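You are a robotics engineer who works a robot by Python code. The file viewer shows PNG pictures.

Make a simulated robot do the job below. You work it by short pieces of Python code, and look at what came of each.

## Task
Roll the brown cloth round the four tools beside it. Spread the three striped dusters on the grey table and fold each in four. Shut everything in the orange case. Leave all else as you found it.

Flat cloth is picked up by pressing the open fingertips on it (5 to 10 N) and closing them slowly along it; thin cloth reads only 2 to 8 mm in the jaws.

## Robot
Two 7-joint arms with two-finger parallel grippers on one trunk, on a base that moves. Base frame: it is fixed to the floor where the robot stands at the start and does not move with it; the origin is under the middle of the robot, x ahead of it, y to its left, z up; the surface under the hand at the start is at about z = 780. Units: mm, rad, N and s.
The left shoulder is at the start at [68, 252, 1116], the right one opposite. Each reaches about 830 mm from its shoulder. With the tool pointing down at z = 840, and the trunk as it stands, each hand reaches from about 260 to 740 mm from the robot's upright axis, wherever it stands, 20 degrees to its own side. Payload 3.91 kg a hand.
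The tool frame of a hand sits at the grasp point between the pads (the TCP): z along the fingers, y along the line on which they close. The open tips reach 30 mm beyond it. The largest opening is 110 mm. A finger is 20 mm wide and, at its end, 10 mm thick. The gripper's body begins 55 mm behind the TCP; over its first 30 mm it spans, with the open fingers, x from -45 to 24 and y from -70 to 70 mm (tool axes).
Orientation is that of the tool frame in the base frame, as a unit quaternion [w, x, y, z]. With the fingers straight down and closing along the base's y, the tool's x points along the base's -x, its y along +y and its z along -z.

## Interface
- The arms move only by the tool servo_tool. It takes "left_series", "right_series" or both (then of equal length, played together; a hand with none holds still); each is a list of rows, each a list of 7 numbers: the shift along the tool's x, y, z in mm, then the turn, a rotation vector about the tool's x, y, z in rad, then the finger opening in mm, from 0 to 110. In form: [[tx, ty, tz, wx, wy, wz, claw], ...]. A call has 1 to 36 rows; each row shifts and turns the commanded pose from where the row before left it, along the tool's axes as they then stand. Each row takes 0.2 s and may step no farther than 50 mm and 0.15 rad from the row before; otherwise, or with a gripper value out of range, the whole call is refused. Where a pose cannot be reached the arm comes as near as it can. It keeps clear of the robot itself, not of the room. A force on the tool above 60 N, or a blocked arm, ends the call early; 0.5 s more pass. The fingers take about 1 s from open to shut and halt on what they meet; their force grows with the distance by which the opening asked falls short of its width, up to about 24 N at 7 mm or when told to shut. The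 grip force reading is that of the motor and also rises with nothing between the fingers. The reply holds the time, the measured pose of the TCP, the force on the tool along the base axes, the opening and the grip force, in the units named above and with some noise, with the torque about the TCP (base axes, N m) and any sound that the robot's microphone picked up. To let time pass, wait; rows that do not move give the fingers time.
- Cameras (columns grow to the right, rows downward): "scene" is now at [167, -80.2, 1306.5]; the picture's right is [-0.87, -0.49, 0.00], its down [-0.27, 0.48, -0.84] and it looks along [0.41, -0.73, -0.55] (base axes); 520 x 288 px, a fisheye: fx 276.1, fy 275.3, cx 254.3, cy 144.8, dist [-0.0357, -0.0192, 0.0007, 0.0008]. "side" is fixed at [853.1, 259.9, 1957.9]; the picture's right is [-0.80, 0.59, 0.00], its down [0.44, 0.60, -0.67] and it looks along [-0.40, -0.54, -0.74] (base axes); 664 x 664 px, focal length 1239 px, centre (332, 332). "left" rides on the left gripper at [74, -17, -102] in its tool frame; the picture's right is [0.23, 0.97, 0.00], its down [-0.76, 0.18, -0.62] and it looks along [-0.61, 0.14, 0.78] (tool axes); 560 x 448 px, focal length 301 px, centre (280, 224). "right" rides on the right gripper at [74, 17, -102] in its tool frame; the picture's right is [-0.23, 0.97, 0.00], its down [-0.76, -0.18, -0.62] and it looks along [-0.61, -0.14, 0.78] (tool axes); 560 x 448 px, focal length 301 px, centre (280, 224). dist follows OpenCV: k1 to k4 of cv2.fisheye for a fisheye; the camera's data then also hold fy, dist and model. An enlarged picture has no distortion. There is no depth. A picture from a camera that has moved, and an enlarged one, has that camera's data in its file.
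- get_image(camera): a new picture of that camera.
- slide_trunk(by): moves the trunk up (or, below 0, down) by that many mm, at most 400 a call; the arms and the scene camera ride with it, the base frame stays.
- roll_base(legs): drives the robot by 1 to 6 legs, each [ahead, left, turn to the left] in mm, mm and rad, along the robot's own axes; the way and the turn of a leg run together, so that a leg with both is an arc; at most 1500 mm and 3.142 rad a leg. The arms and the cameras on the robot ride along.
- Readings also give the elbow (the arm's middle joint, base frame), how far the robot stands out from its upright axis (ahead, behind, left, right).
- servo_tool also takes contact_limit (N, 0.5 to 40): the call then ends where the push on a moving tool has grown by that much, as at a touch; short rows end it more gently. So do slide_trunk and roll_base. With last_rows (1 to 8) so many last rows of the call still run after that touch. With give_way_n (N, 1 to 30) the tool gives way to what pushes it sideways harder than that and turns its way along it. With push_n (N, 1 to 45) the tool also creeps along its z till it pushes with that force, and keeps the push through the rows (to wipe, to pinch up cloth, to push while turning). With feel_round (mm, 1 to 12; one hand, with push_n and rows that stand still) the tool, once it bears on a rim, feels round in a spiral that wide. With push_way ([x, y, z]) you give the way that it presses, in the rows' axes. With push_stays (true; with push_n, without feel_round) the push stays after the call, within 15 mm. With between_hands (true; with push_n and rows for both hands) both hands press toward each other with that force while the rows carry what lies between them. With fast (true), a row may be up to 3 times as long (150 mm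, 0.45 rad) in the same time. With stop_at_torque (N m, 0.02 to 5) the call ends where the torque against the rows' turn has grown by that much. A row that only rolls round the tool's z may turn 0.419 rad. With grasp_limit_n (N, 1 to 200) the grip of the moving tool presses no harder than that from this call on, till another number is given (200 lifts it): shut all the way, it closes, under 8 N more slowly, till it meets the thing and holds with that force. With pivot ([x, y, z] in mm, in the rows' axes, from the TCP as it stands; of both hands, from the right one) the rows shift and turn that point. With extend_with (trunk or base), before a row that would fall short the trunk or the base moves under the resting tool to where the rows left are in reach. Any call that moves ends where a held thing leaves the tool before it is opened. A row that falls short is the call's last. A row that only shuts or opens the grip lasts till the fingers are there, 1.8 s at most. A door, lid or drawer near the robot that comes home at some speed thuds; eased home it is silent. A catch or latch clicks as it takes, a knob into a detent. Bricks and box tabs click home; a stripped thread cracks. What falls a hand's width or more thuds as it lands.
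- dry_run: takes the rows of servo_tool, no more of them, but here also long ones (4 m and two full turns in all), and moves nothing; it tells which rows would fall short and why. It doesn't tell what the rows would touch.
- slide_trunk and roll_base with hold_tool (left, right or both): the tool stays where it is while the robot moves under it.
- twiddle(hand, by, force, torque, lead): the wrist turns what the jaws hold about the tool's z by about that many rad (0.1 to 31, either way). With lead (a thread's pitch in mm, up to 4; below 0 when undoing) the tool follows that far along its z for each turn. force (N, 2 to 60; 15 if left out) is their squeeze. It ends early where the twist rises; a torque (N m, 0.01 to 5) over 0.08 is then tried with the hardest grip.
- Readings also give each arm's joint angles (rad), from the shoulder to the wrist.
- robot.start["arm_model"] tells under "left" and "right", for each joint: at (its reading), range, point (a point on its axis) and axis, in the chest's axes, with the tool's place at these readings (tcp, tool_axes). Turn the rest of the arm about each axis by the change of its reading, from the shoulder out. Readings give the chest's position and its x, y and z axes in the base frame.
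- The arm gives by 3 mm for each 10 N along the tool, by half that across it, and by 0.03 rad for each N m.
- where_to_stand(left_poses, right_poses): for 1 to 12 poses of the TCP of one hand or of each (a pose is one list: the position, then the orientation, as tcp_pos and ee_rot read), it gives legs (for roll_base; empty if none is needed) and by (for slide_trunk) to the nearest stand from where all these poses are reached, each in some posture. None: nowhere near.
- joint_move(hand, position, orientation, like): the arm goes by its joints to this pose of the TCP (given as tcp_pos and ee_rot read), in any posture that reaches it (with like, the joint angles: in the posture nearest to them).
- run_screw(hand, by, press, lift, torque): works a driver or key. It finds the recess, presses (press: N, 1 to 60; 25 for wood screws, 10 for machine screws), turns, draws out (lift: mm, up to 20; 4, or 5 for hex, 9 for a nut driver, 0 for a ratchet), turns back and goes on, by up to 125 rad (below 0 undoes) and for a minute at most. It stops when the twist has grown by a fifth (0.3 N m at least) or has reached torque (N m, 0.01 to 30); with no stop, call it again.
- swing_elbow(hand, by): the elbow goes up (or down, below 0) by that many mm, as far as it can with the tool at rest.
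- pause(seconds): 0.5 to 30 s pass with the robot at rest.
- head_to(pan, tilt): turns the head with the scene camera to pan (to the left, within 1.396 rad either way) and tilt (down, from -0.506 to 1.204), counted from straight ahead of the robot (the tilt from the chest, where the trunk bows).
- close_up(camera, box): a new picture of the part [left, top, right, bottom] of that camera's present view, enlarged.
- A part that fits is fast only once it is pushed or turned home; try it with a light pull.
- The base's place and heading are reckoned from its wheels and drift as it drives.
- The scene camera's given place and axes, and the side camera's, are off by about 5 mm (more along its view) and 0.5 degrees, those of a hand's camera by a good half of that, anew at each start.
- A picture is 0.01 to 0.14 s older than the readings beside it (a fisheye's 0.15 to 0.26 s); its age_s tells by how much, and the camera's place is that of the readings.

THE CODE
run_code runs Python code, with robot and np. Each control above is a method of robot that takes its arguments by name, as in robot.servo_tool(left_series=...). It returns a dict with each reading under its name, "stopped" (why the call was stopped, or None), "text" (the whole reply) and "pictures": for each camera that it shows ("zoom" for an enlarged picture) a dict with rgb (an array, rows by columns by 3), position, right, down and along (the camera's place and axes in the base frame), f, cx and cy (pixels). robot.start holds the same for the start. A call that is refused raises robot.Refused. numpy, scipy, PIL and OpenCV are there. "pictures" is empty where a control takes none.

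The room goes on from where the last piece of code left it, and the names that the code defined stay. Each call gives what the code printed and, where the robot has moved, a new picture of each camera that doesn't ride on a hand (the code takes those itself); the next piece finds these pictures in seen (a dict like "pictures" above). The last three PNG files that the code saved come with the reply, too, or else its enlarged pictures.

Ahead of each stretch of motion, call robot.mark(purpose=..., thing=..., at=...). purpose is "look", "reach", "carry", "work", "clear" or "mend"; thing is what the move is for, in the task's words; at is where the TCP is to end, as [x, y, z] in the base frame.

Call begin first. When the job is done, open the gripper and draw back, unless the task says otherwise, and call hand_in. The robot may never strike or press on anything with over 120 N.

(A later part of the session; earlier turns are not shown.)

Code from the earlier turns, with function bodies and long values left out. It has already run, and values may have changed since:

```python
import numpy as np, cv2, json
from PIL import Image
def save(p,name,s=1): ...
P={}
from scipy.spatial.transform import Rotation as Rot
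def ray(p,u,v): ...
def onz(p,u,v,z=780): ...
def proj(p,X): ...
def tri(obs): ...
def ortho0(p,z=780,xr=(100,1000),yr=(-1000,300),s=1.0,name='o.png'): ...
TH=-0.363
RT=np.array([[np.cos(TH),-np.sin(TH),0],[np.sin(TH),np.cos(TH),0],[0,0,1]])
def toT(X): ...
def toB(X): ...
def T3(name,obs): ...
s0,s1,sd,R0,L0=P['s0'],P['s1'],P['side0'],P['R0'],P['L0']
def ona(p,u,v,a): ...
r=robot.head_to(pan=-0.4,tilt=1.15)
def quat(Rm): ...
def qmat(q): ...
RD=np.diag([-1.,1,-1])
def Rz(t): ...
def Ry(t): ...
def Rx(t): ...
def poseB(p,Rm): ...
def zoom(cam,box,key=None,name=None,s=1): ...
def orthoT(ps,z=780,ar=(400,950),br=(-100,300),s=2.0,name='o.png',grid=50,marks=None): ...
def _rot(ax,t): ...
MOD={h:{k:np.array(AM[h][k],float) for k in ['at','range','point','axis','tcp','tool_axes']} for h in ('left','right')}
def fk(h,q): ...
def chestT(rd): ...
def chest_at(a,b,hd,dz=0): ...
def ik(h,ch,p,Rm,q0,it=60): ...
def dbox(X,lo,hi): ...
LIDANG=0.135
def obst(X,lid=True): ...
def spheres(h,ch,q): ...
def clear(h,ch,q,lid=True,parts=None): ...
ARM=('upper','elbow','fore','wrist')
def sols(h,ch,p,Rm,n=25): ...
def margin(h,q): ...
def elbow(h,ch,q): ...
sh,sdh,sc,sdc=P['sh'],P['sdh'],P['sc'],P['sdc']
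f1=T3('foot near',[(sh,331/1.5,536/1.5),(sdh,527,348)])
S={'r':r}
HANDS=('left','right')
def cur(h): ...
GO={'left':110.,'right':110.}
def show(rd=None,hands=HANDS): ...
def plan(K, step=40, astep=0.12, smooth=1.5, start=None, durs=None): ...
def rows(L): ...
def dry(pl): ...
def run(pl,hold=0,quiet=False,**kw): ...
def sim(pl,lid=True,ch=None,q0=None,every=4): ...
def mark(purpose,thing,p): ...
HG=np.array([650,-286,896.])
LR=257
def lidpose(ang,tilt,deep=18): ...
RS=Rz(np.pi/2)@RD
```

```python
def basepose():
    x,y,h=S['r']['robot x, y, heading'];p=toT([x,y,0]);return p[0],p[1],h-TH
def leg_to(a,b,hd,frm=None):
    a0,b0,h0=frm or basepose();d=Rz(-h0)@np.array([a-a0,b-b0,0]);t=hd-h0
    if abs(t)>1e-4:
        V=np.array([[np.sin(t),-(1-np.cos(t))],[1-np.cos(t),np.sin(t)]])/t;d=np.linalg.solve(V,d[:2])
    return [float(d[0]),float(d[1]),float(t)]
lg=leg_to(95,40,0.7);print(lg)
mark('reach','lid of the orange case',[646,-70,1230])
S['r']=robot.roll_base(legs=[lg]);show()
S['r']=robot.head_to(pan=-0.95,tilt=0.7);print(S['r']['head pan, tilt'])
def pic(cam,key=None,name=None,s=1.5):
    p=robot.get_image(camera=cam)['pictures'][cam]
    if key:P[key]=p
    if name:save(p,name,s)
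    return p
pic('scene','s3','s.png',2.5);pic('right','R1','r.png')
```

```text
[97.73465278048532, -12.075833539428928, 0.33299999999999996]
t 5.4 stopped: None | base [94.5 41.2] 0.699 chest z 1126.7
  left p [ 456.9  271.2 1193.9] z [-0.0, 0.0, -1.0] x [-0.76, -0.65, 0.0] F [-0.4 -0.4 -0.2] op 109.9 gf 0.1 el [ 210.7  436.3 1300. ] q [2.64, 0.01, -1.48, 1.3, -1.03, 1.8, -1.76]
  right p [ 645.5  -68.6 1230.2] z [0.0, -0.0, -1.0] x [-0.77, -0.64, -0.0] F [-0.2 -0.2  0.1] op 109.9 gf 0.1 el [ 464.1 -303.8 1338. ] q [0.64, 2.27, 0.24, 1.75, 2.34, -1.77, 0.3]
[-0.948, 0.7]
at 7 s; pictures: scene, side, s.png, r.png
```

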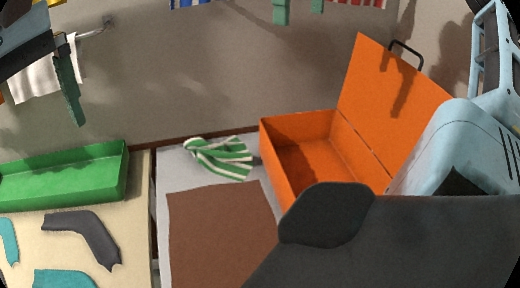

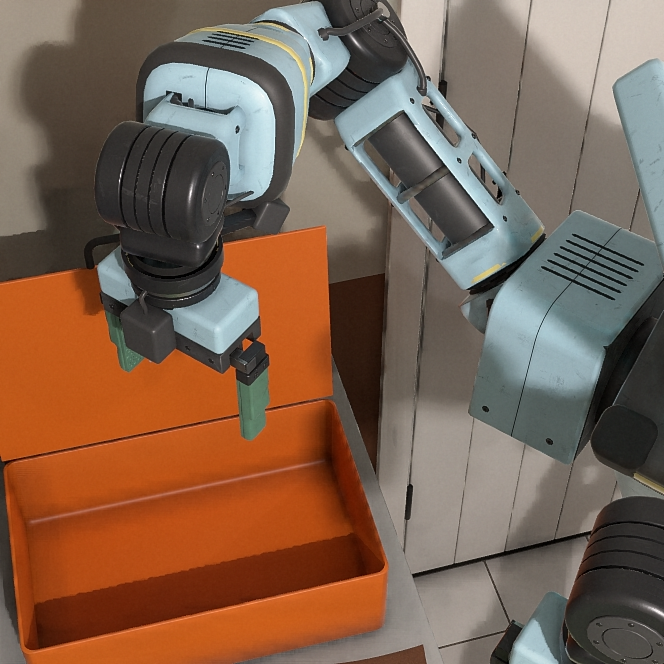

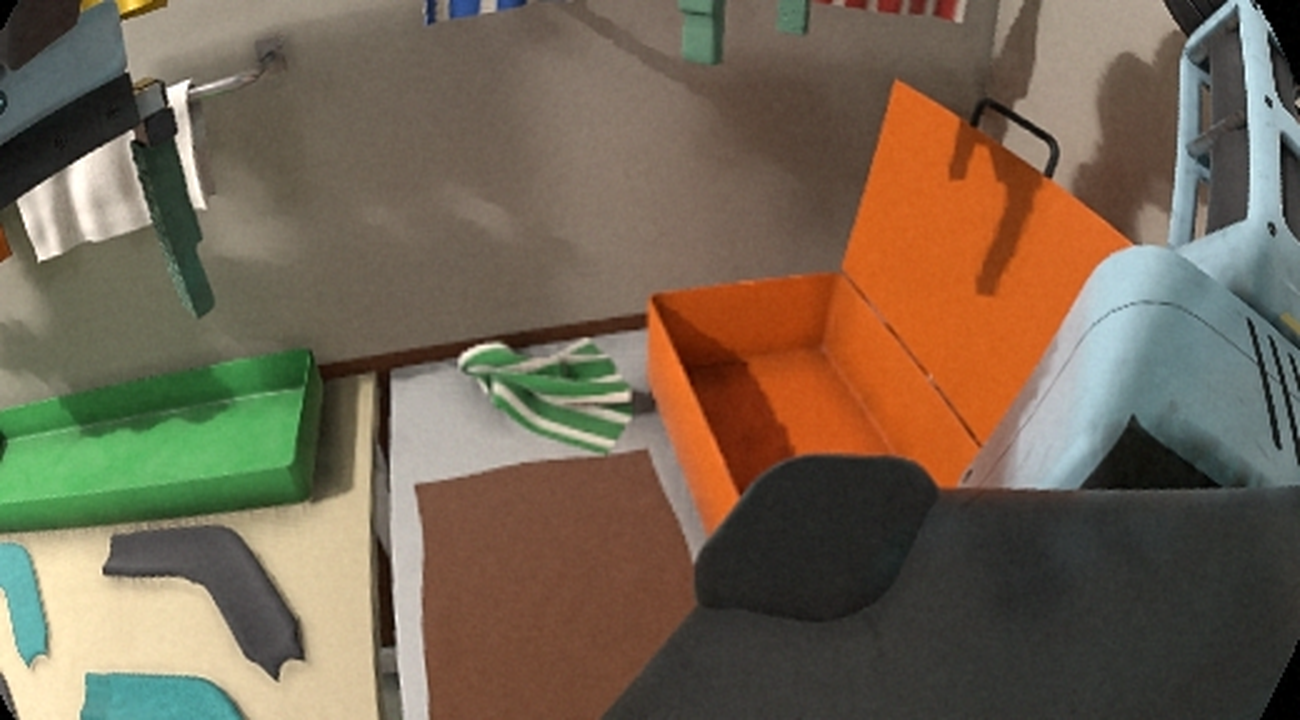

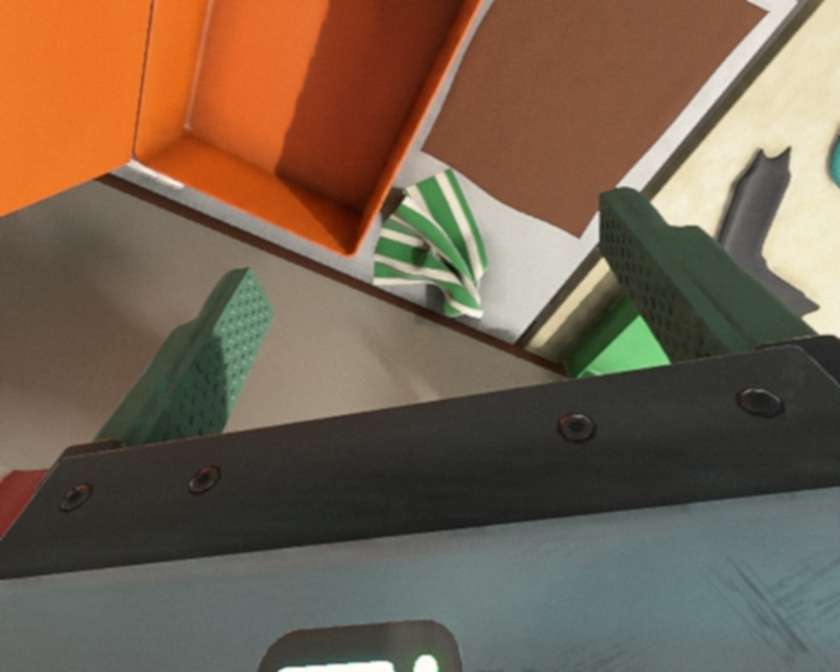

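```python
sh=zoom('scene',[375,25,440,85],'sh3','a.png',1)
p,Rm=lidpose(1.7,0.12)
pl=plan({'right':[([650,-270,1228],Rx(-0.08)@RD,70),(p-32*Rm[:,2],Rm,45)]})
sim(pl);
if dry(pl):
    mark('reach','lid of the orange case',pl['right'][-1][0]);run(pl)
pic('right','R2','r.png');
```

```text
right 0 True [ 645.9  -67.8 1229.9] el [ 464.5 -303.9 1338. ] [0.64, 2.27, 0.24, 1.75, 2.33, -1.77, 0.3] (106, 'lid', 'upper')
    right 4 True [ 648.  -174.6 1228.9] el [ 431.2 -356.2 1304.9] [0.97, 2.2, -0.06, 1.74, 2.2, -1.91, 0.47] (85, 'lid', 'upper')
    right 8 True [ 650.  -302.3 1207.4] el [ 388.1 -392.2 1276. ] [1.27, 2.24, -0.45, 1.67, 2.0, -1.97, 0.45] (79, 'wallR', 'elbow')
    right 9 True [ 650.  -313.1 1200.5] el [ 384.5 -395.5 1271.8] [1.3, 2.24, -0.49, 1.67, 1.97, -1.97, 0.43] (75, 'wallR', 'elbow')
  right worst (75, 'wallR', 'elbow', 9) arm (75, 'wallR', 'elbow', 9) ok True
dry 9 rows: every row is in reach
t 9.0 stopped: None | base [94.6 41.4] 0.699 chest z 1127.1
  right p [ 650.6 -313.5 1200.7] z [-0.0, -0.12, -0.99] x [-1.0, 0.0, 0.0] F [0.3 0.1 0.2] op 45.1 gf 0.1 el [ 371.1 -383.1 1297.9] q [1.22, 2.33, -0.53, 1.66, 2.05, -1.86, 0.38]
   * right joints allow a turn about the tool's z of [2.793, -3.316]
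at 9 s; pictures: scene, side, a.png, r.png
```

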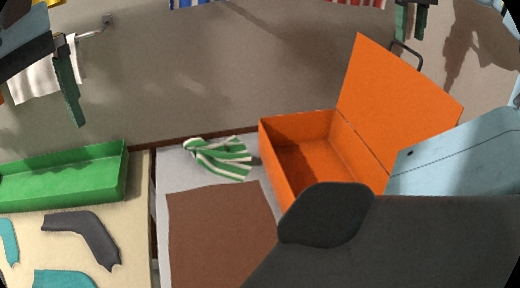

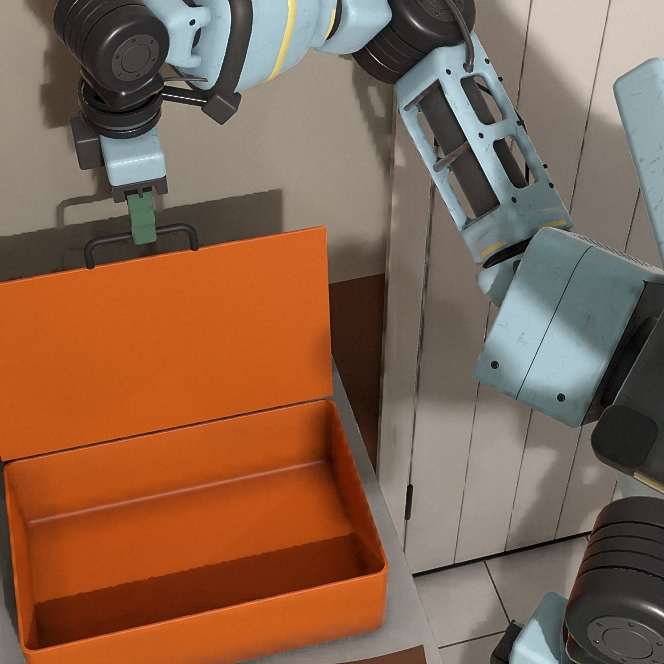

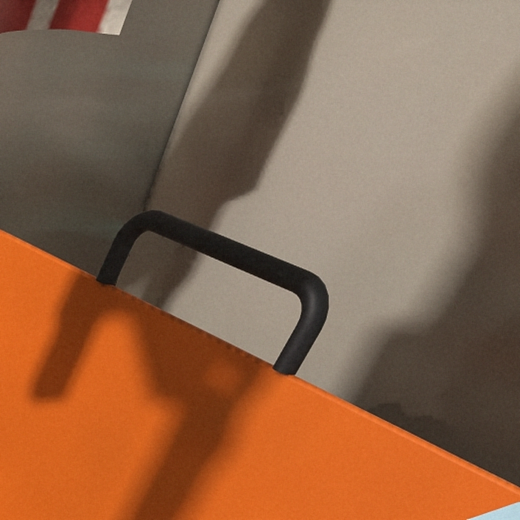

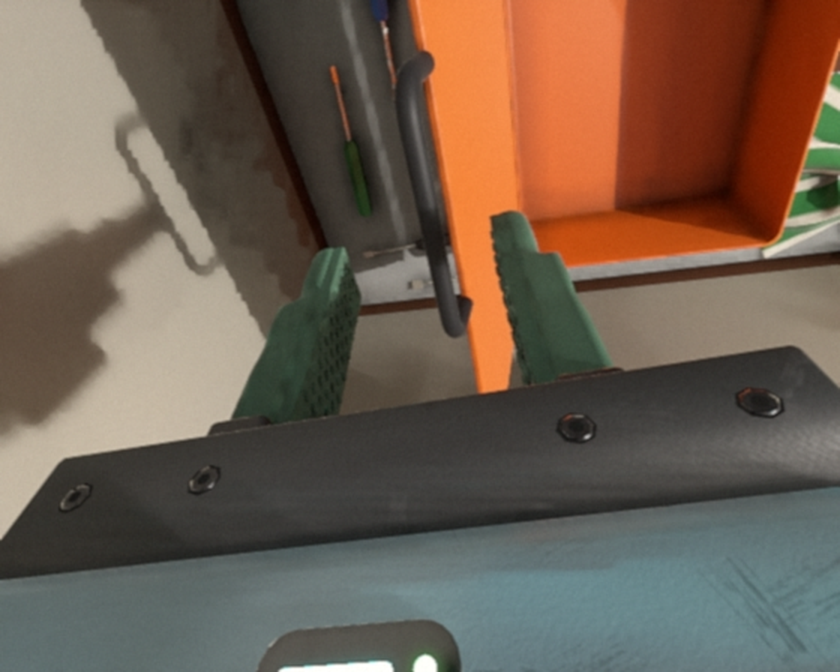

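```python
R2=P['R2'];sh3=P['sh3']
T3('foot near',[(R2,424/1.5,64/1.5),(sdh,527,348),(sh3,285,371)])
T3('foot far',[(R2,462/1.5,303/1.5),(sdh,120,420),(sh3,106,281)])
print(ona(R2,422/1.5,170/1.5,632),toT(onz(R2,422/1.5,170/1.5,1151)))
p,Rm=lidpose(1.7,0.12)
pl=plan({'right':[(p,Rm,32)]},step=20,smooth=1)
mark('reach','lid of the orange case',p);run(pl,quiet=True)
def grip(h,g,n=1,**kw):
    hs=[h] if isinstance(h,str) else h
    rd=robot.servo_tool(**{x+'_series':[[0,0,0,0,0,0,g]]*n for x in hs},**kw);S['r']=rd
    for x in hs: GO[x]=g
    show(rd,hs);return rd
grip('right',0,grasp_limit_n=15)
pic('right','R3','r.png');
```

```text
foot near [ 600.1 -311.  1125.5] [1.2 2.6 2. ]
foot far [ 700.5 -315.  1124. ] [1.1 2.4 2. ]
[ 632.  -317.8 1130.9] [ 625.4 -313.9 1151. ]
t 11.4 stopped: None | base [94.6 41.4] 0.699 chest z 1127.0
  right p [ 650.2 -315.7 1168.4] z [0.0, -0.12, -0.99] x [-1.0, -0.0, -0.0] F [0.7 2.5 0.1] op 8.1 gf 14.6 el [ 366.6 -393.5 1284.1] q [1.29, 2.32, -0.63, 1.74, 2.02, -1.8, 0.4]
   * left_mean force [-0.2, 0.08, -0.16]
   * right_mean force [0.51, 0.96, 0.04]
   * right joints allow a turn about the tool's z of [2.793, -3.491]
at 11 s; pictures: scene, side, r.png
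```

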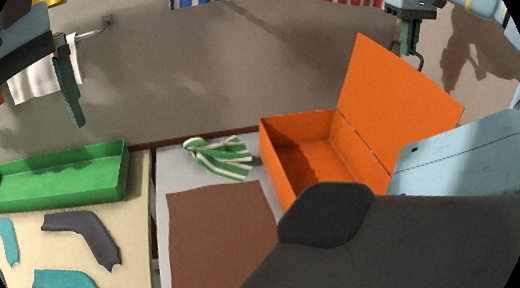

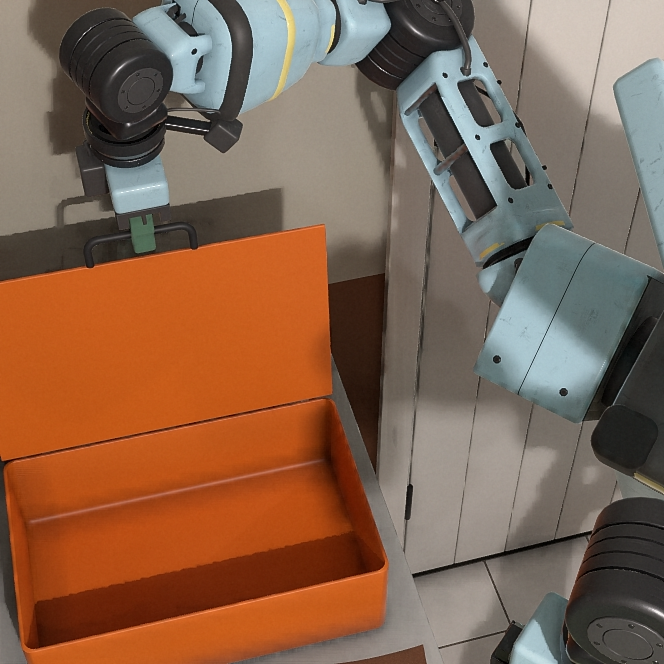

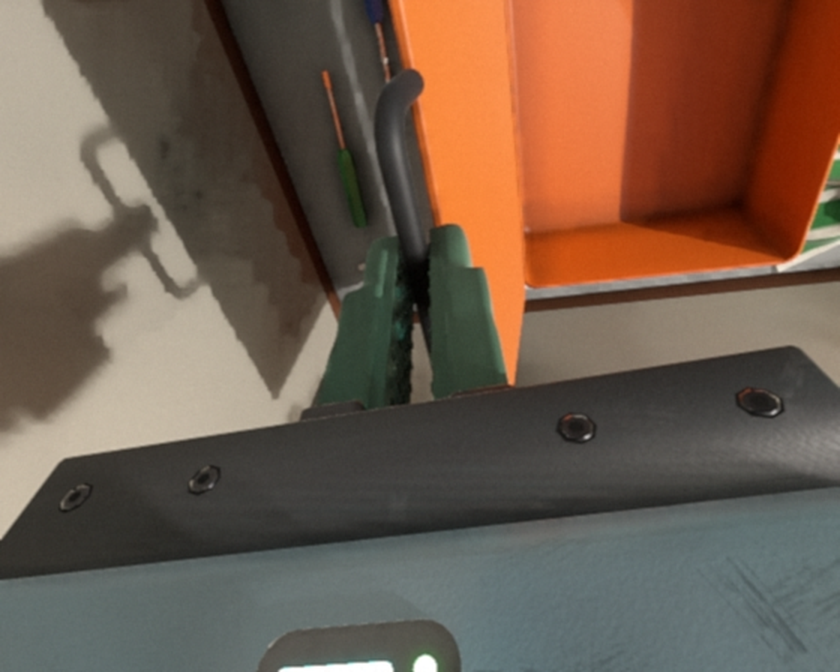

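```python
p,Rm,_=cur('right');bar=p+16*Rm[:,2]
HG=np.array([bar[0],-285,896.]);LR=np.linalg.norm(bar-HG);A0=np.arctan2(bar[2]-HG[2],bar[1]-HG[1]);print(bar,LR,A0)
def lidk(a): return lidpose(a,0.12+(A0-a)/A0*0.48,16)
pl=plan({'right':[lidk(a) for a in np.linspace(A0,0.9,9)[1:]]},step=22,smooth=1)
sim(pl,lid=False,every=0)
mark('work','lid of the orange case',lidk(0)[0])
if dry(pl): run(pl)
```

```text
[ 650.2 -317.6 1152.5] 258.5653640669984 1.6970541978417808
  right worst (78, 'wallR', 'elbow', 0) arm (78, 'wallR', 'elbow', 0) ok True
dry 11 rows: every row is in reach
t 14.0 stopped: None | base [94.6 41.3] 0.699 chest z 1127.0
  right p [ 650.  -119.3 1111.3] z [0.0, -0.34, -0.94] x [-1.0, 0.01, -0.01] F [2.6 0.7 0.1] op 7.8 gf 13.7 el [ 465.3 -296.  1344.1] q [0.61, 2.32, -0.07, 2.03, 2.09, -1.62, 1.02]
   * right joints allow a turn about the tool's z of [2.094, -4.189]
at 14 s; pictures: scene, side
```

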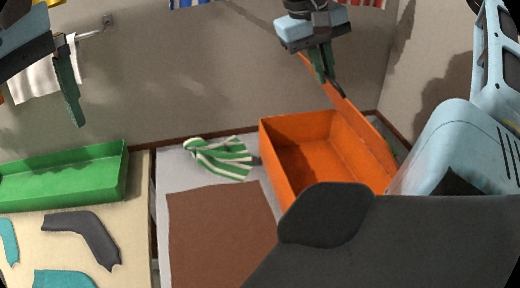

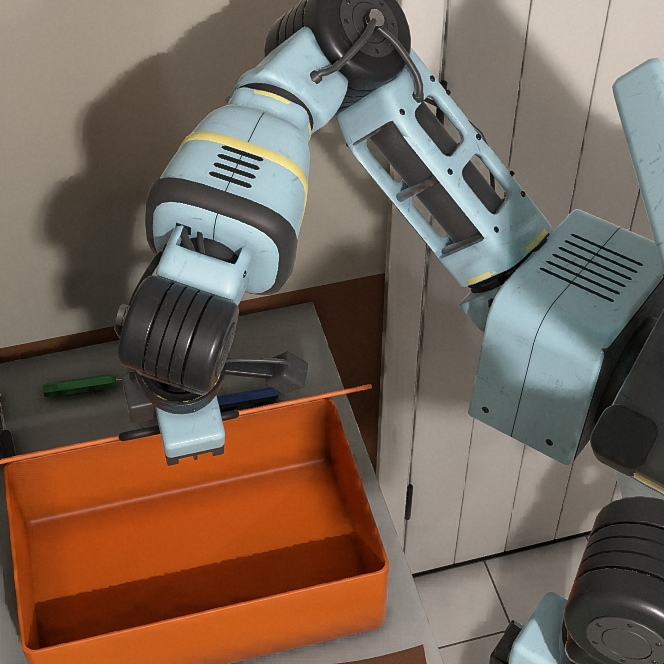

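```python
pl=plan({'right':[lidk(a) for a in np.linspace(0.9,0.06,9)[1:]]},step=[22]*6+[15,10],smooth=1)
sim(pl,lid=False,every=0)
if dry(pl): run(pl)
pl=plan({'right':[lidk(-0.025)]},step=4,smooth=0)
run(pl,contact_limit=3)
pic('right','R4','r.png');
```

```text
right worst (99, 'case', 'body', 14) arm (148, 'rail', 'wrist', 0) ok True
dry 14 rows: every row is in reach
t 17.3 stopped: None | base [94.6 41.3] 0.699 chest z 1125.9
  right p [647.7 -19.3 926.1] z [0.0, -0.55, -0.84] x [-1.0, -0.0, 0.0] F [-1.   1.1  0.3] op 8.1 gf 14.1 el [ 599.7 -159.5 1267. ] q [-0.3, 2.35, 0.42, 2.0, 1.86, -1.48, 1.5]
   * right joints allow a turn about the tool's z of [1.571, -4.538]
t 19.0 stopped: stopped in row 6 (right hand): the force on the tool changed by as much as was asked; the commanded pose now lies on the row's line, as far along as the tool got | base [94.6 41.3] 0.699 chest z 1125.9
  right p [648.6 -18.7 909.4] z [-0.0, -0.57, -0.82] x [-1.0, 0.0, -0.0] F [-0.1 -0.   0.6] op 7.8 gf 14.3 el [ 609.4 -156.8 1248. ] q [-0.39, 2.34, 0.48, 1.99, 1.81, -1.51, 1.54]
   * right joints allow a turn about the tool's z of [1.571, -4.538]
   * stopped in row 6 (right hand) the force on the tool changed by as much as was asked; the commanded pose now lies on the row's line, as far along as the tool got
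at 19 s; pictures: scene, side, r.png
```

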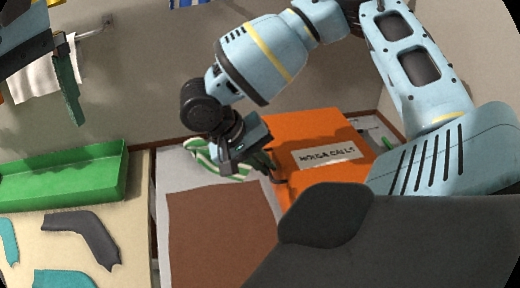

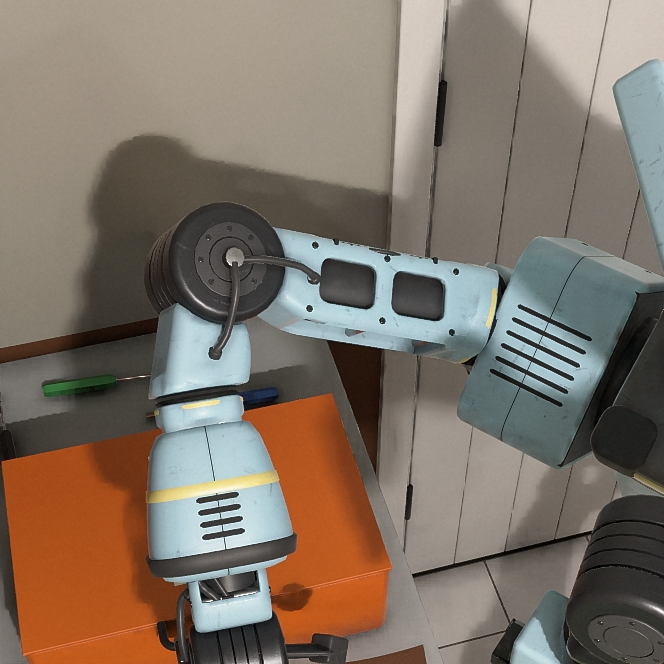

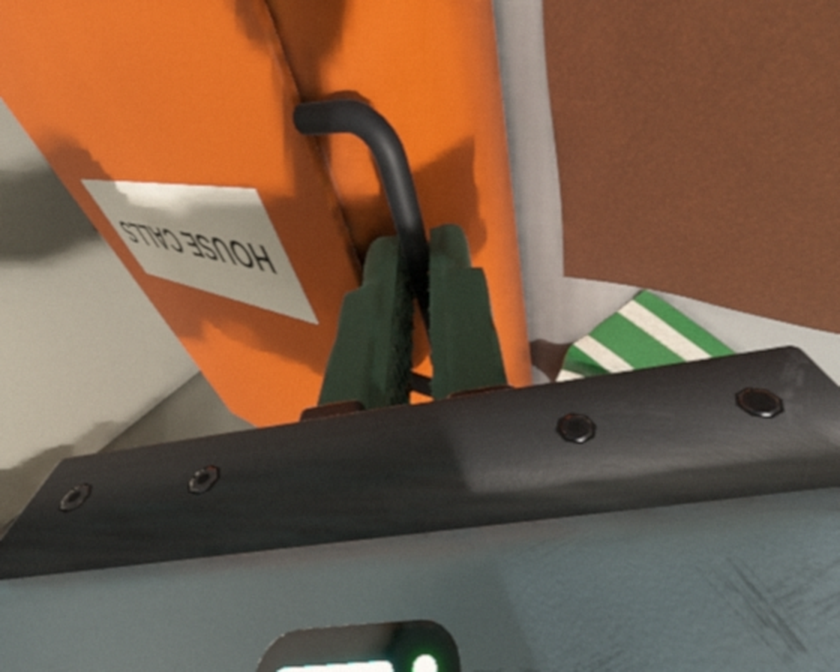

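```python
LIDSHUT=cur('right')
mark('clear','lid of the orange case',[640,0,960])
grip('right',19,grasp_limit_n=200)
p,Rm,_=cur('right')
RB=Rx(-0.12)@RD
pl=plan({'right':[(p-45*Rm[:,2],Rm,20),([625,-60,985],Rx(-0.4)@RD,40),([575,-340,975],RB,45),([565,-380,900],RB,45)]})
sim(pl,lid=False,every=5)
mark('reach','blue screwdriver',[565,-380,900])
if dry(pl): run(pl)
pic('right','R5','r.png');
```

```text
t 19.8 stopped: None | base [94.6 41.3] 0.699 chest z 1125.9
  right p [648.6 -18.7 909.4] z [0.0, -0.57, -0.82] x [-1.0, -0.0, 0.0] F [ 0.1 -0.1  0.2] op 18.9 gf 0.0 el [ 608.5 -157.2 1248. ] q [-0.39, 2.33, 0.48, 1.99, 1.81, -1.51, 1.53]
   * left_mean force [-0.01, 0.07, -0.28]
   * right_mean force [-0.04, 0.13, 0.21]
   * right joints allow a turn about the tool's z of [1.571, -4.538]
    right 0 True [648.6 -18.7 909.4] el [ 608.6 -157.3 1248.1] [-0.39, 2.33, 0.48, 1.99, 1.81, -1.51, 1.53] (86, 'case', 'body')
    right 5 True [ 617.5 -102.2  983.5] el [ 545.3 -335.5 1173. ] [0.33, 1.74, 0.24, 2.27, 1.69, -1.87, 1.42] (121, 'case', 'body')
    right 10 True [ 582.6 -297.5  976.5] el [ 328.6 -404.5 1272.8] [1.38, 2.42, -1.18, 2.28, 1.76, -1.27, 0.64] (67, 'wallR', 'elbow')
    right 14 True [ 565. -380.  900.] el [ 305.8 -418.4 1245.3] [1.49, 2.44, -1.57, 2.14, 1.63, -1.06, 0.41] (53, 'wallR', 'elbow')
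  right worst (53, 'wallR', 'elbow', 14) arm (53, 'wallR', 'elbow', 14) ok True
dry 14 rows: every row is in reach
t 24.3 stopped: None | base [94.6 41.4] 0.699 chest z 1127.7
  right p [ 565.5 -379.3  901.2] z [-0.0, -0.12, -0.99] x [-1.0, 0.01, 0.0] F [0.2 0.1 0.1] op 44.2 gf 0.1 el [ 308.3 -417.6 1247.8] q [1.48, 2.44, -1.57, 2.14, 1.63, -1.06, 0.42]
   * right joints allow a turn about the tool's z of [2.618, -3.316]
at 24 s; pictures: scene, side, r.png
```

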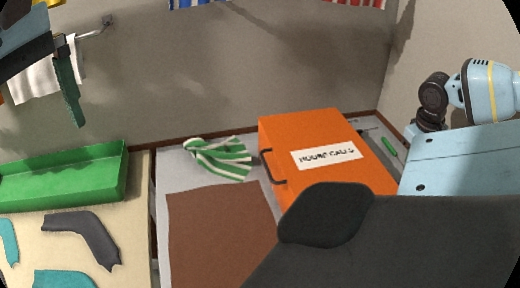

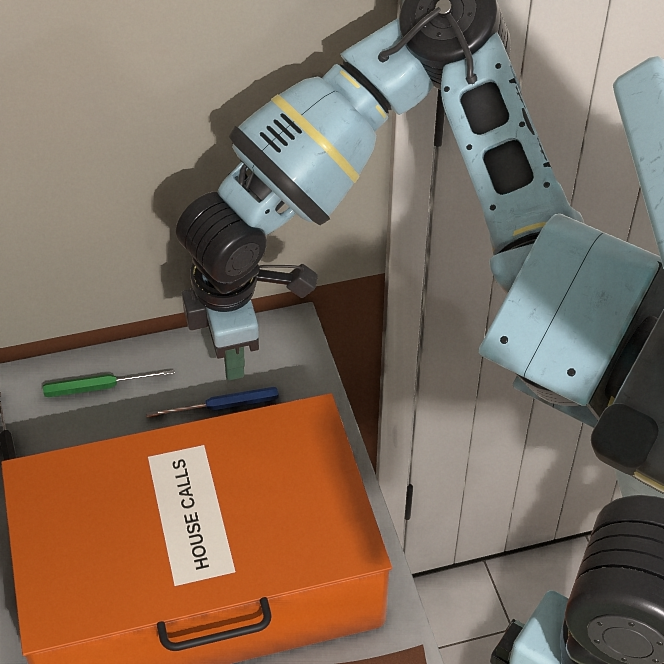

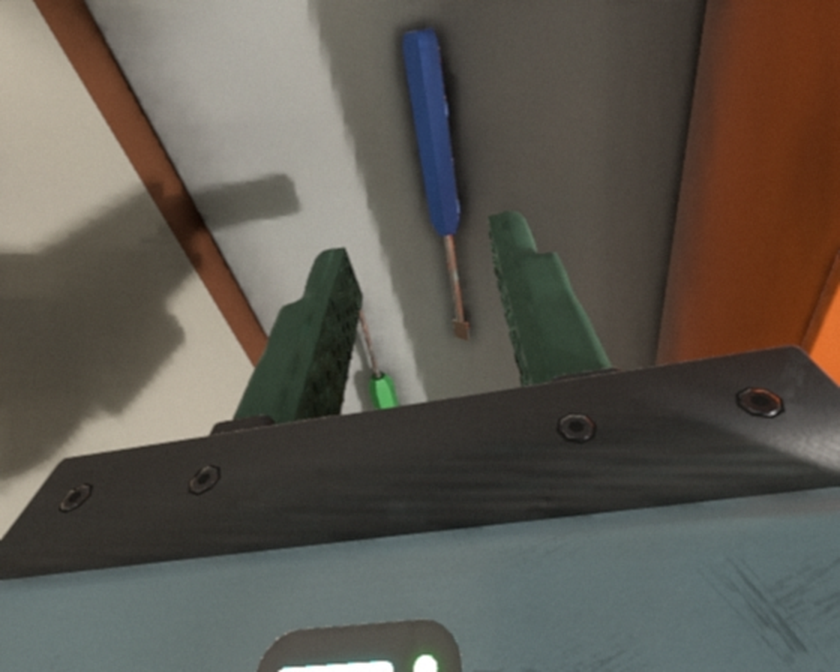

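```python
zoom('side',[0,330,290,480],'sdt','a.png',1.5)
zoom('scene',[335,105,410,170],'sct','b.png',1.7)
orthoT(P['R5'],z=788,ar=(470,720),br=(-560,-280),s=3,name='c.png',grid=20);
```

```text
at 24 s; pictures: a.png, b.png, c.png
```

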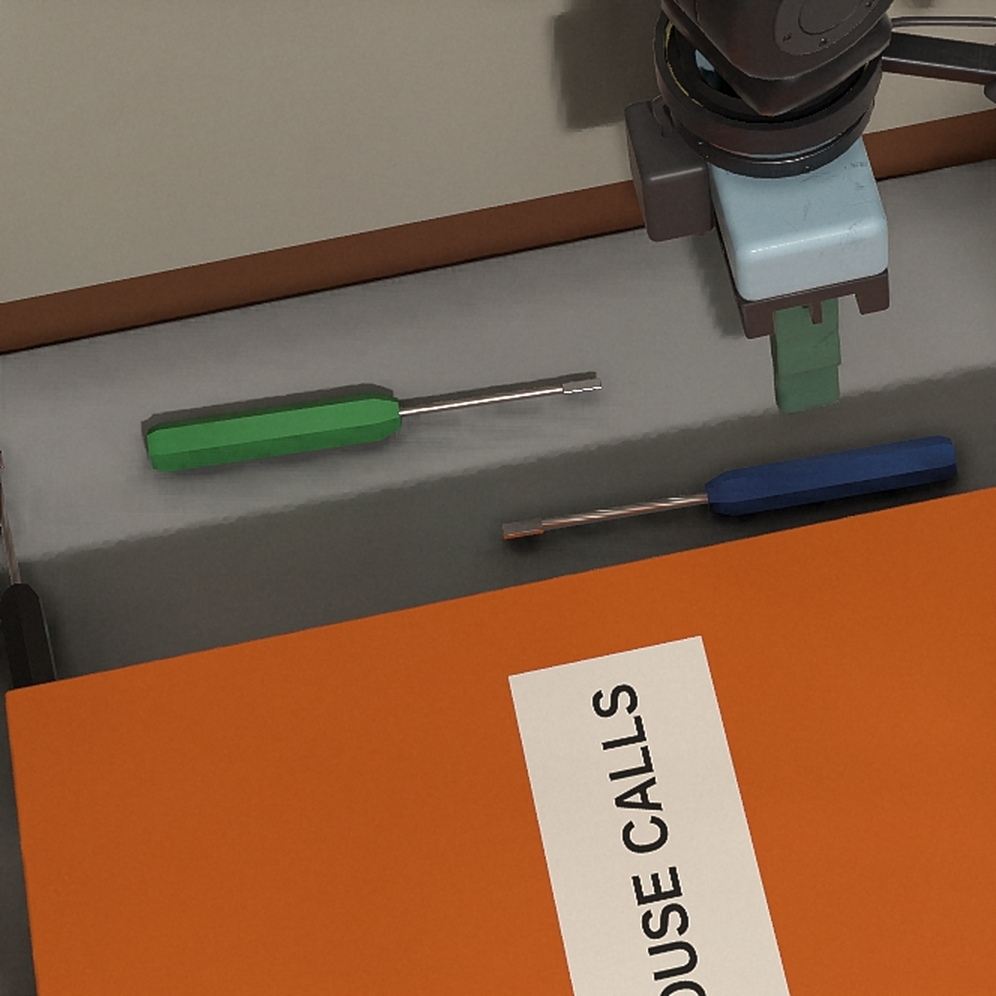

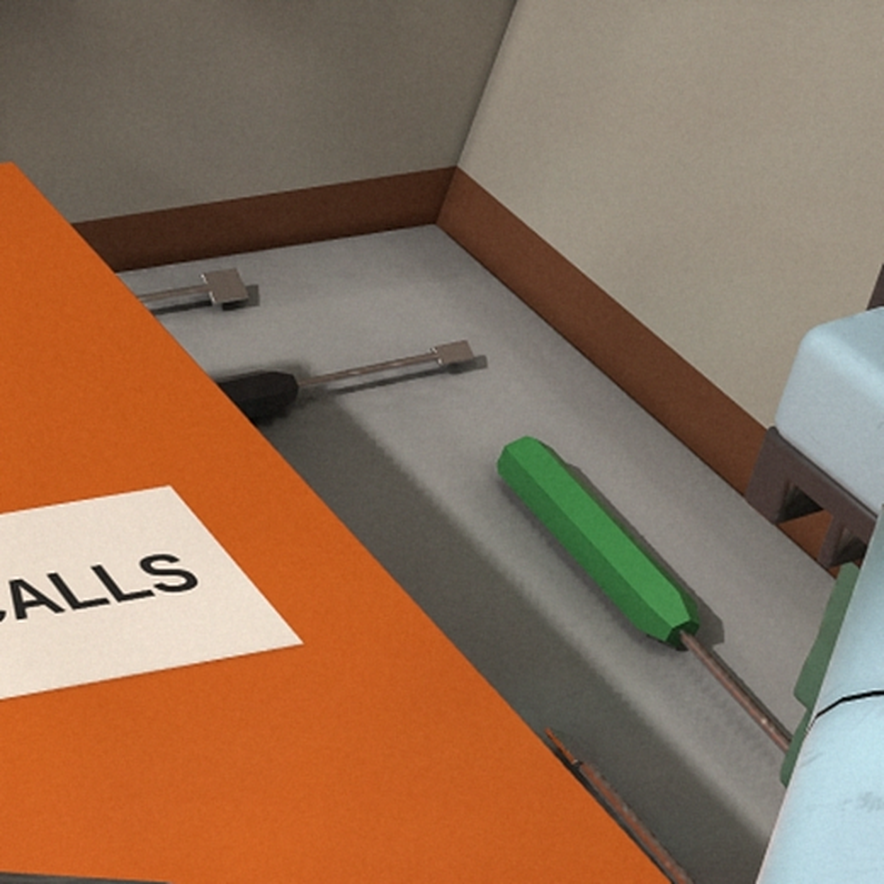

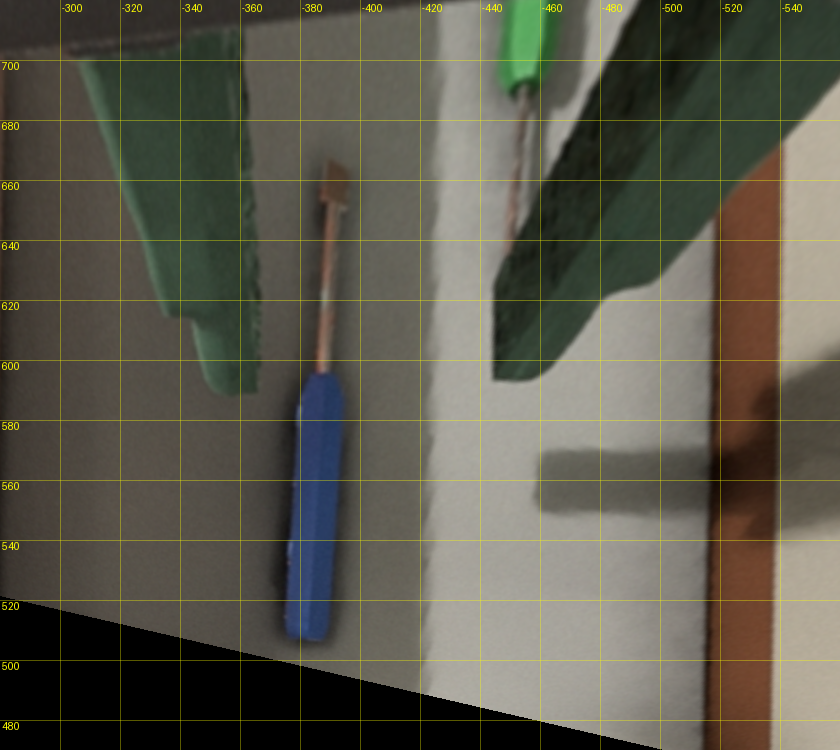

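```python
sdt,sct,R5=P['sdt'],P['sct'],P['R5']
T3('blue neck',[(R5,449/1.5,235/1.5),(sdt,708/1.5,498/1.5)])
T3('blue tip',[(R5,463/1.5,338/1.5),(sdt,502/1.5,531/1.5),(sct,548/1.7,732/1.7)])
T3('green neck',[(R5,377/1.5,374/1.5),(sdt,400/1.5,411/1.5),(sct,682/1.7,634/1.7)])
T3('green end',[(sdt,150/1.5,450/1.5),(sct,517/1.7,457/1.7)])
T3('black neck',[(sdt,15/1.5,585/1.5),(sct,298/1.7,384/1.7)])
def planeline(p,uv1,uv2):
    n=np.cross(toT(ray(p,*uv1)),toT(ray(p,*uv2)));n/=np.linalg.norm(n);return n,n@toT(p['position'])
def line_at_a(planes,a):
    A=np.array([n[1:] for n,d in planes]);b=np.array([d-n[0]*a for n,d in planes]);return np.linalg.lstsq(A,b,rcond=None)[0]
dado=[planeline(R5,(84/1.5,0),(268/1.5,337/1.5)),planeline(sdt,(0,303/1.5),(630/1.5,181/1.5)),planeline(sct,(458/1.7,166/1.7),(765/1.7,425/1.7))]
edge=[planeline(R5,(35/1.5,0),(254/1.5,365/1.5)),planeline(sdt,(0,353/1.5),(643/1.5,227/1.5)),planeline(sct,(437/1.7,224/1.7),(745/1.7,497/1.7))]
for a in (550,700,900):print(a,'dado',line_at_a(dado,a),'edge',line_at_a(edge,a))
for z in (780,783,786):
  print(z,'corner',toT(onz(sct,437/1.7,224/1.7,z)),'blade4',toT(onz(sct,243/1.7,285/1.7,z+6)),'shaft4',toT(onz(sct,140/1.7,299/1.7,z+6)),'blade3',toT(onz(sct,470/1.7,350/1.7,z+6)))
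print(ona(sct,458/1.7,166/1.7,915))
zoom('right',[150,0,480,300],'Rz5','a.png',1.5)
im=Image.fromarray(P['R2']['rgb'].astype(np.uint8)).crop((220,140,560,230)).resize((1360,360),Image.LANCZOS);im.save('b.png')
im=Image.fromarray(P['R1']['rgb'].astype(np.uint8)).crop((40,70,200,180)).resize((960,660),Image.LANCZOS);im.save('c.png')
print('4th handle end',toT(onz(P['R1'],183/1.5,186/1.5,788)),toT(onz(P['R1'],135/1.5,163/1.5,788)))
```

```text
blue neck [ 596.8 -388.1  793. ] [3.4 3.4]
blue tip [ 670.1 -393.5  788.8] [4.3 4.9 3.1]
green neck [ 696.3 -458.6  786.9] [4.8 4.9 3.4]
green end [ 784.9 -465.5  788.2] [3.5 3.5]
black neck [ 836.8 -418.2  788.2] [3.1 3.1]
550 dado [-471.3  857. ] edge [-573.4  742.7]
700 dado [-481.9  847.2] edge [-586.2  731.1]
900 dado [-496.   834.2] edge [-603.2  715.5]
780 corner [ 918.2 -525.9  780. ] blade4 [ 893.6 -429.6  786. ] shaft4 [ 894.9 -390.3  786. ] blade3 [ 840.2 -483.5  786. ]
783 corner [ 914.4 -522.3  783. ] blade4 [ 889.9 -426.6  789. ] shaft4 [ 891.2 -387.4  789. ] blade3 [ 836.8 -480.1  789. ]
786 corner [ 910.6 -518.7  786. ] blade4 [ 886.3 -423.5  792. ] shaft4 [ 887.5 -384.6  792. ] blade3 [ 833.5 -476.7  792. ]
[ 915.  -522.8  807.3]
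4th handle end [ 887. -273.  788.] [ 883.8 -328.   788. ]
at 24 s; pictures: a.png, b.png, c.png
```

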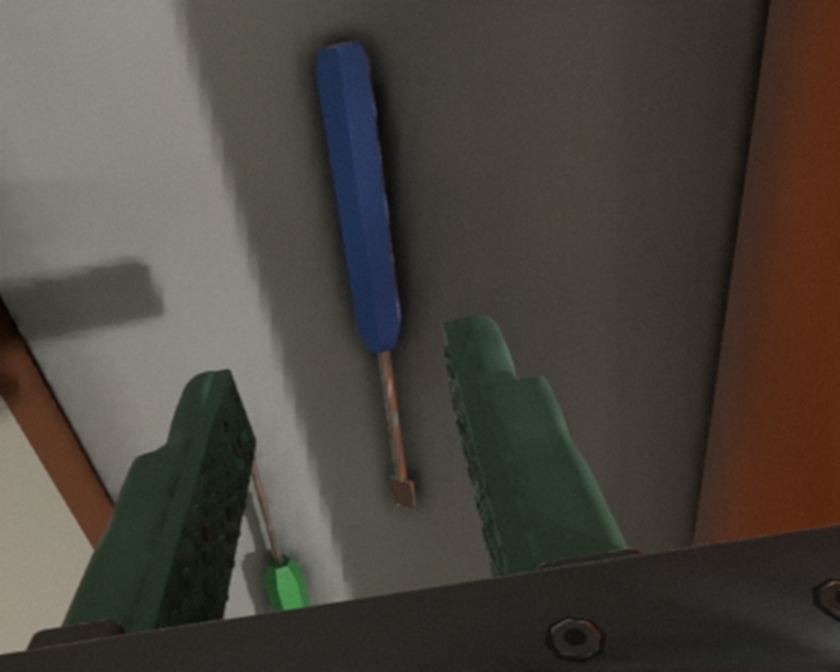

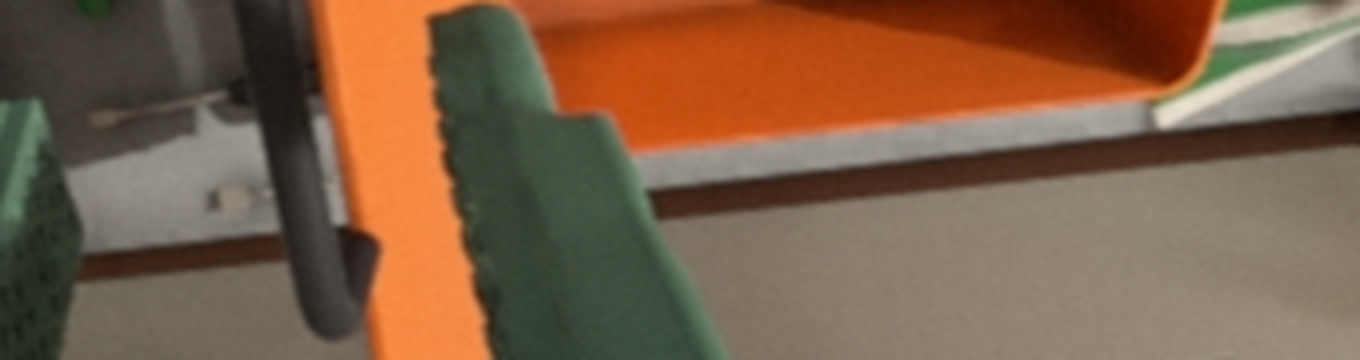

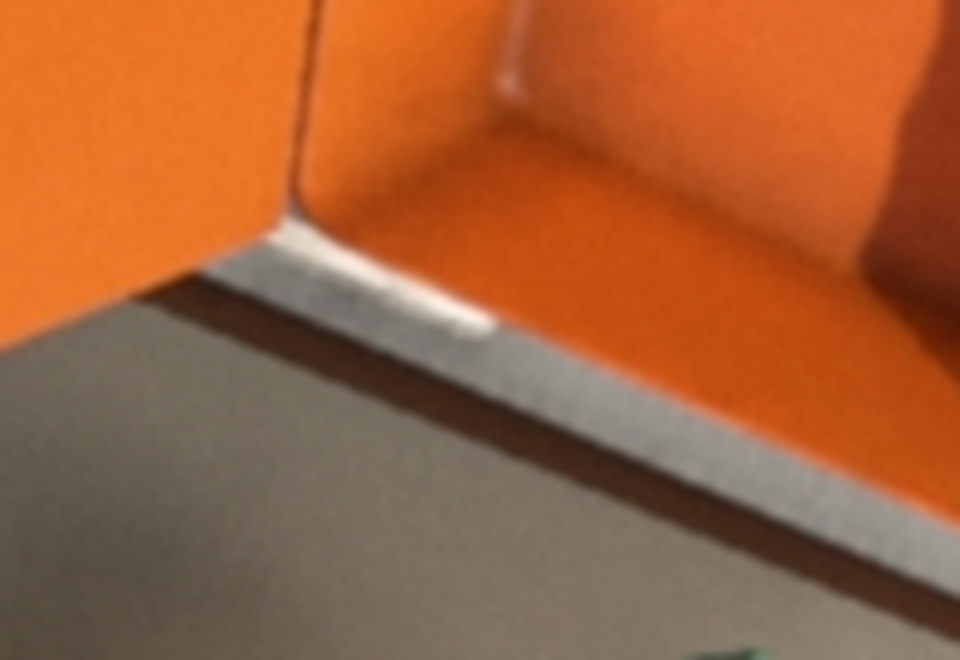

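```python
def obst(X,lid=True):
    d={}
    d['wallR']=X[:,1]+523;d['wallB']=915-X[:,0]
    d['table']=dbox(X,[430,-535,745],[920,237,780]);d['cream']=dbox(X,[330,255,745],[920,1000,780])
    d['tray']=dbox(X,[760,320,745],[920,800,830])
    d['case']=dbox(X,[470,-286,777],[835,-54,893 if lid else 899])
    Y=(X-np.array([0,-286,895]))@Rx(LIDANG)
    if lid: d['lid']=np.minimum(dbox(Y,[468,-3,0],[840,3,232]),dbox(Y,[592,-6,0],[706,6,265]))
    else: d['handle']=dbox(X,[595,-56,890],[706,-22,902])
    d['rail']=dbox(X,[855,-500,1305],[925,200,1330])
    return d
Rb=Rz(-0.06)@Rx(-0.08)@RD
tip=np.array([566,-385.5,792.])
pl=plan({'right':[(tip-30*Rb[:,2]+[0,0,25],Rb,36),(tip-30*Rb[:,2],Rb,32)]},step=[30,15],smooth=1)
sim(pl,lid=False,every=0)
mark('reach','blue screwdriver',[566,-383,812]);run(pl,quiet=True)
def down(h,d,lim=3,step=4,g=None,**kw):
    hs=[h] if isinstance(h,str) else h
    pl=plan({x:[(cur(x)[0]+[0,0,-d],None,g)] for x in hs},step=step,smooth=0);return run(pl,contact_limit=lim,**kw)
down('right',18,lim=2.5,step=3)
pic('right','R6','r.png');
```

```text
right worst (20, 'case', 'body', 4) arm (23, 'wallR', 'elbow', 4) ok True
t 27.3 stopped: stopped in row 6 (right hand): the force on the tool changed by as much as was asked; the commanded pose now lies on the row's line, as far along as the tool got | base [94.6 41.3] 0.699 chest z 1127.5
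  right p [ 566.4 -383.   811.1] z [-0.01, -0.08, -1.0] x [-1.0, 0.05, 0.0] F [ 0.3 -0.2  0.6] op 32.4 gf 0.0 el [ 348.2 -429.2 1208.1] q [1.54, 2.28, -1.84, 2.04, 1.5, -0.87, 0.52]
   * right joints allow a turn about the tool's z of [2.443, -3.491]
   * stopped in row 6 (right hand) the force on the tool changed by as much as was asked; the commanded pose now lies on the row's line, as far along as the tool got
at 27 s; pictures: scene, side, r.png
```

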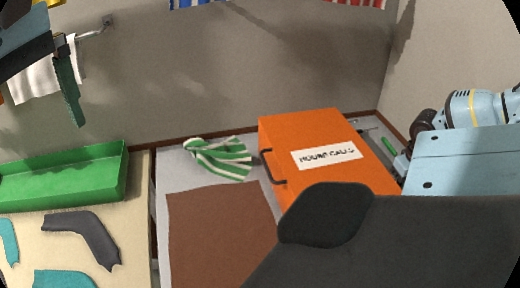

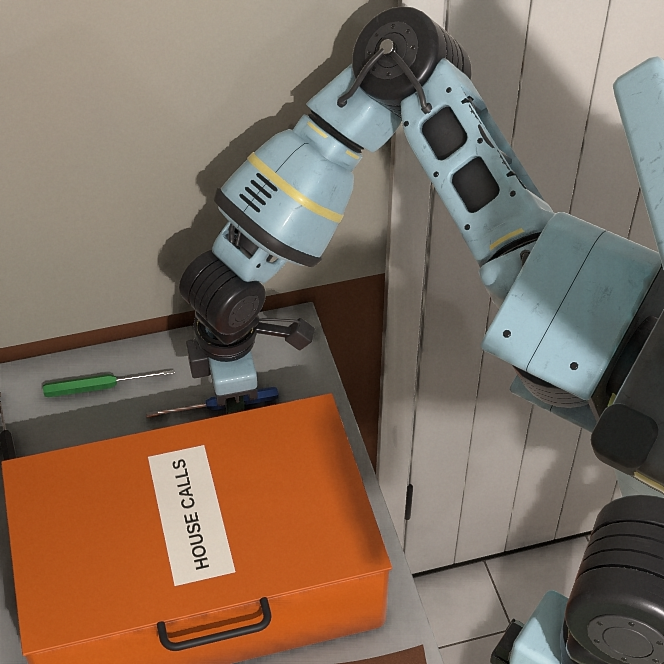

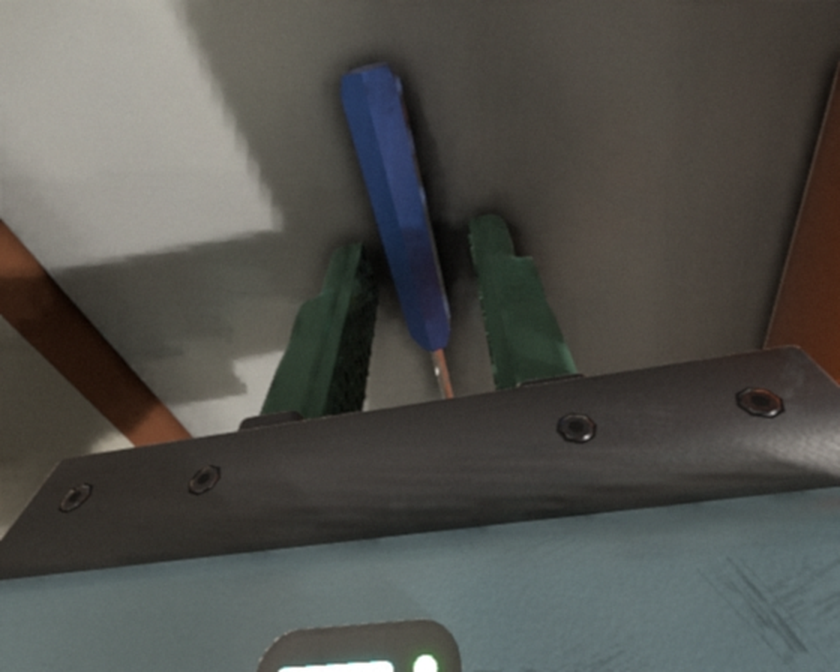

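```python
grip('right',0)
p,Rm,_=cur('right')
pl=plan({'right':[(p+[0,3,60],Rm),(p+[0,30,150],Rz(0.1)@Rm),([545,-40,965],Rz(1.2)@RD),([531,69,925],RS),([531,69,850],RS)]},step=[30,45,45,45,35],astep=0.13)
sim(pl,lid=False,every=5)
mark('carry','blue screwdriver',[531,69,813])
if dry(pl): run(pl)
pic('right','R7','r.png');
```

```text
t 27.8 stopped: None | base [94.6 41.4] 0.699 chest z 1127.5
  right p [ 566.3 -383.   811.1] z [-0.01, -0.08, -1.0] x [-1.0, 0.05, 0.0] F [0.1 0.  0. ] op 14.7 gf 24.4 el [ 348.2 -429.2 1208.1] q [1.54, 2.28, -1.84, 2.04, 1.5, -0.87, 0.52]
   * left_mean force [-0.66, -0.1, 0.23]
   * right_mean force [0.01, -0.1, 0.36]
   * right joints allow a turn about the tool's z of [2.443, -3.491]
    right 0 True [ 566.3 -383.   811.1] el [ 347.7 -429.  1208.2] [1.54, 2.28, -1.84, 2.04, 1.5, -0.87, 0.52] (18, 'case', 'body')
    right 5 True [ 565.8 -347.7  952.7] el [ 291.4 -412.4 1259.6] [1.48, 2.5, -1.4, 2.2, 1.77, -1.18, 0.35] (39, 'wallR', 'elbow')
    right 10 False [ 554.6 -180.5  963.2] el [ 380.2 -410.9 1242.6] [1.41, 2.23, -1.04, 2.48, 1.78, -1.28, 0.34] (40, 'wallR', 'elbow')
    right 11 False [ 552.2 -146.2  963.7] el [ 418.2 -404.8 1227.5] [1.37, 2.11, -0.94, 2.48, 1.79, -1.34, 0.35] (46, 'wallR', 'elbow')
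    right 12 False [ 549.9 -111.9  964.1] el [ 459.6 -394.2 1202. ] [1.34, 1.95, -0.83, 2.48, 1.78, -1.42, 0.37] (57, 'wallR', 'elbow')
    right 13 False [547.6 -77.5 964.5] el [ 502.5 -375.6 1164.6] [1.34, 1.77, -0.75, 2.48, 1.75, -1.54, 0.4] (75, 'wallR', 'elbow')
    right 14 False [544.8 -42.7 962.5] el [ 542.4 -345.3 1121.6] [1.36, 1.57, -0.72, 2.48, 1.71, -1.67, 0.43] (106, 'wallR', 'elbow')
    right 15 False [540.7  -6.3 952.6] el [ 574.  -305.  1081.1] [1.39, 1.37, -0.74, 2.48, 1.63, -1.77, 0.45] (105, 'handle', 'body')
    right 20 True [531.  69. 850.] el [ 591.6 -230.5  995.2] [1.26, 1.05, -0.96, 2.37, 1.23, -1.75, 0.29] (24, 'case', 'elbow')
  right worst (18, 'case', 'body', 0) arm (22, 'wallR', 'elbow', 0) ok True
dry 20 rows: right hand would fall short: row 11, 12 (row 11: joint 4 at its end (1 is at the shoulder); short by 23.0 mm and 0.087 rad; another posture of the arm reaches the last pose; with extend_with the robot looks for a place from which the rows are in reach)
at 28 s; pictures: scene, side, r.png
```

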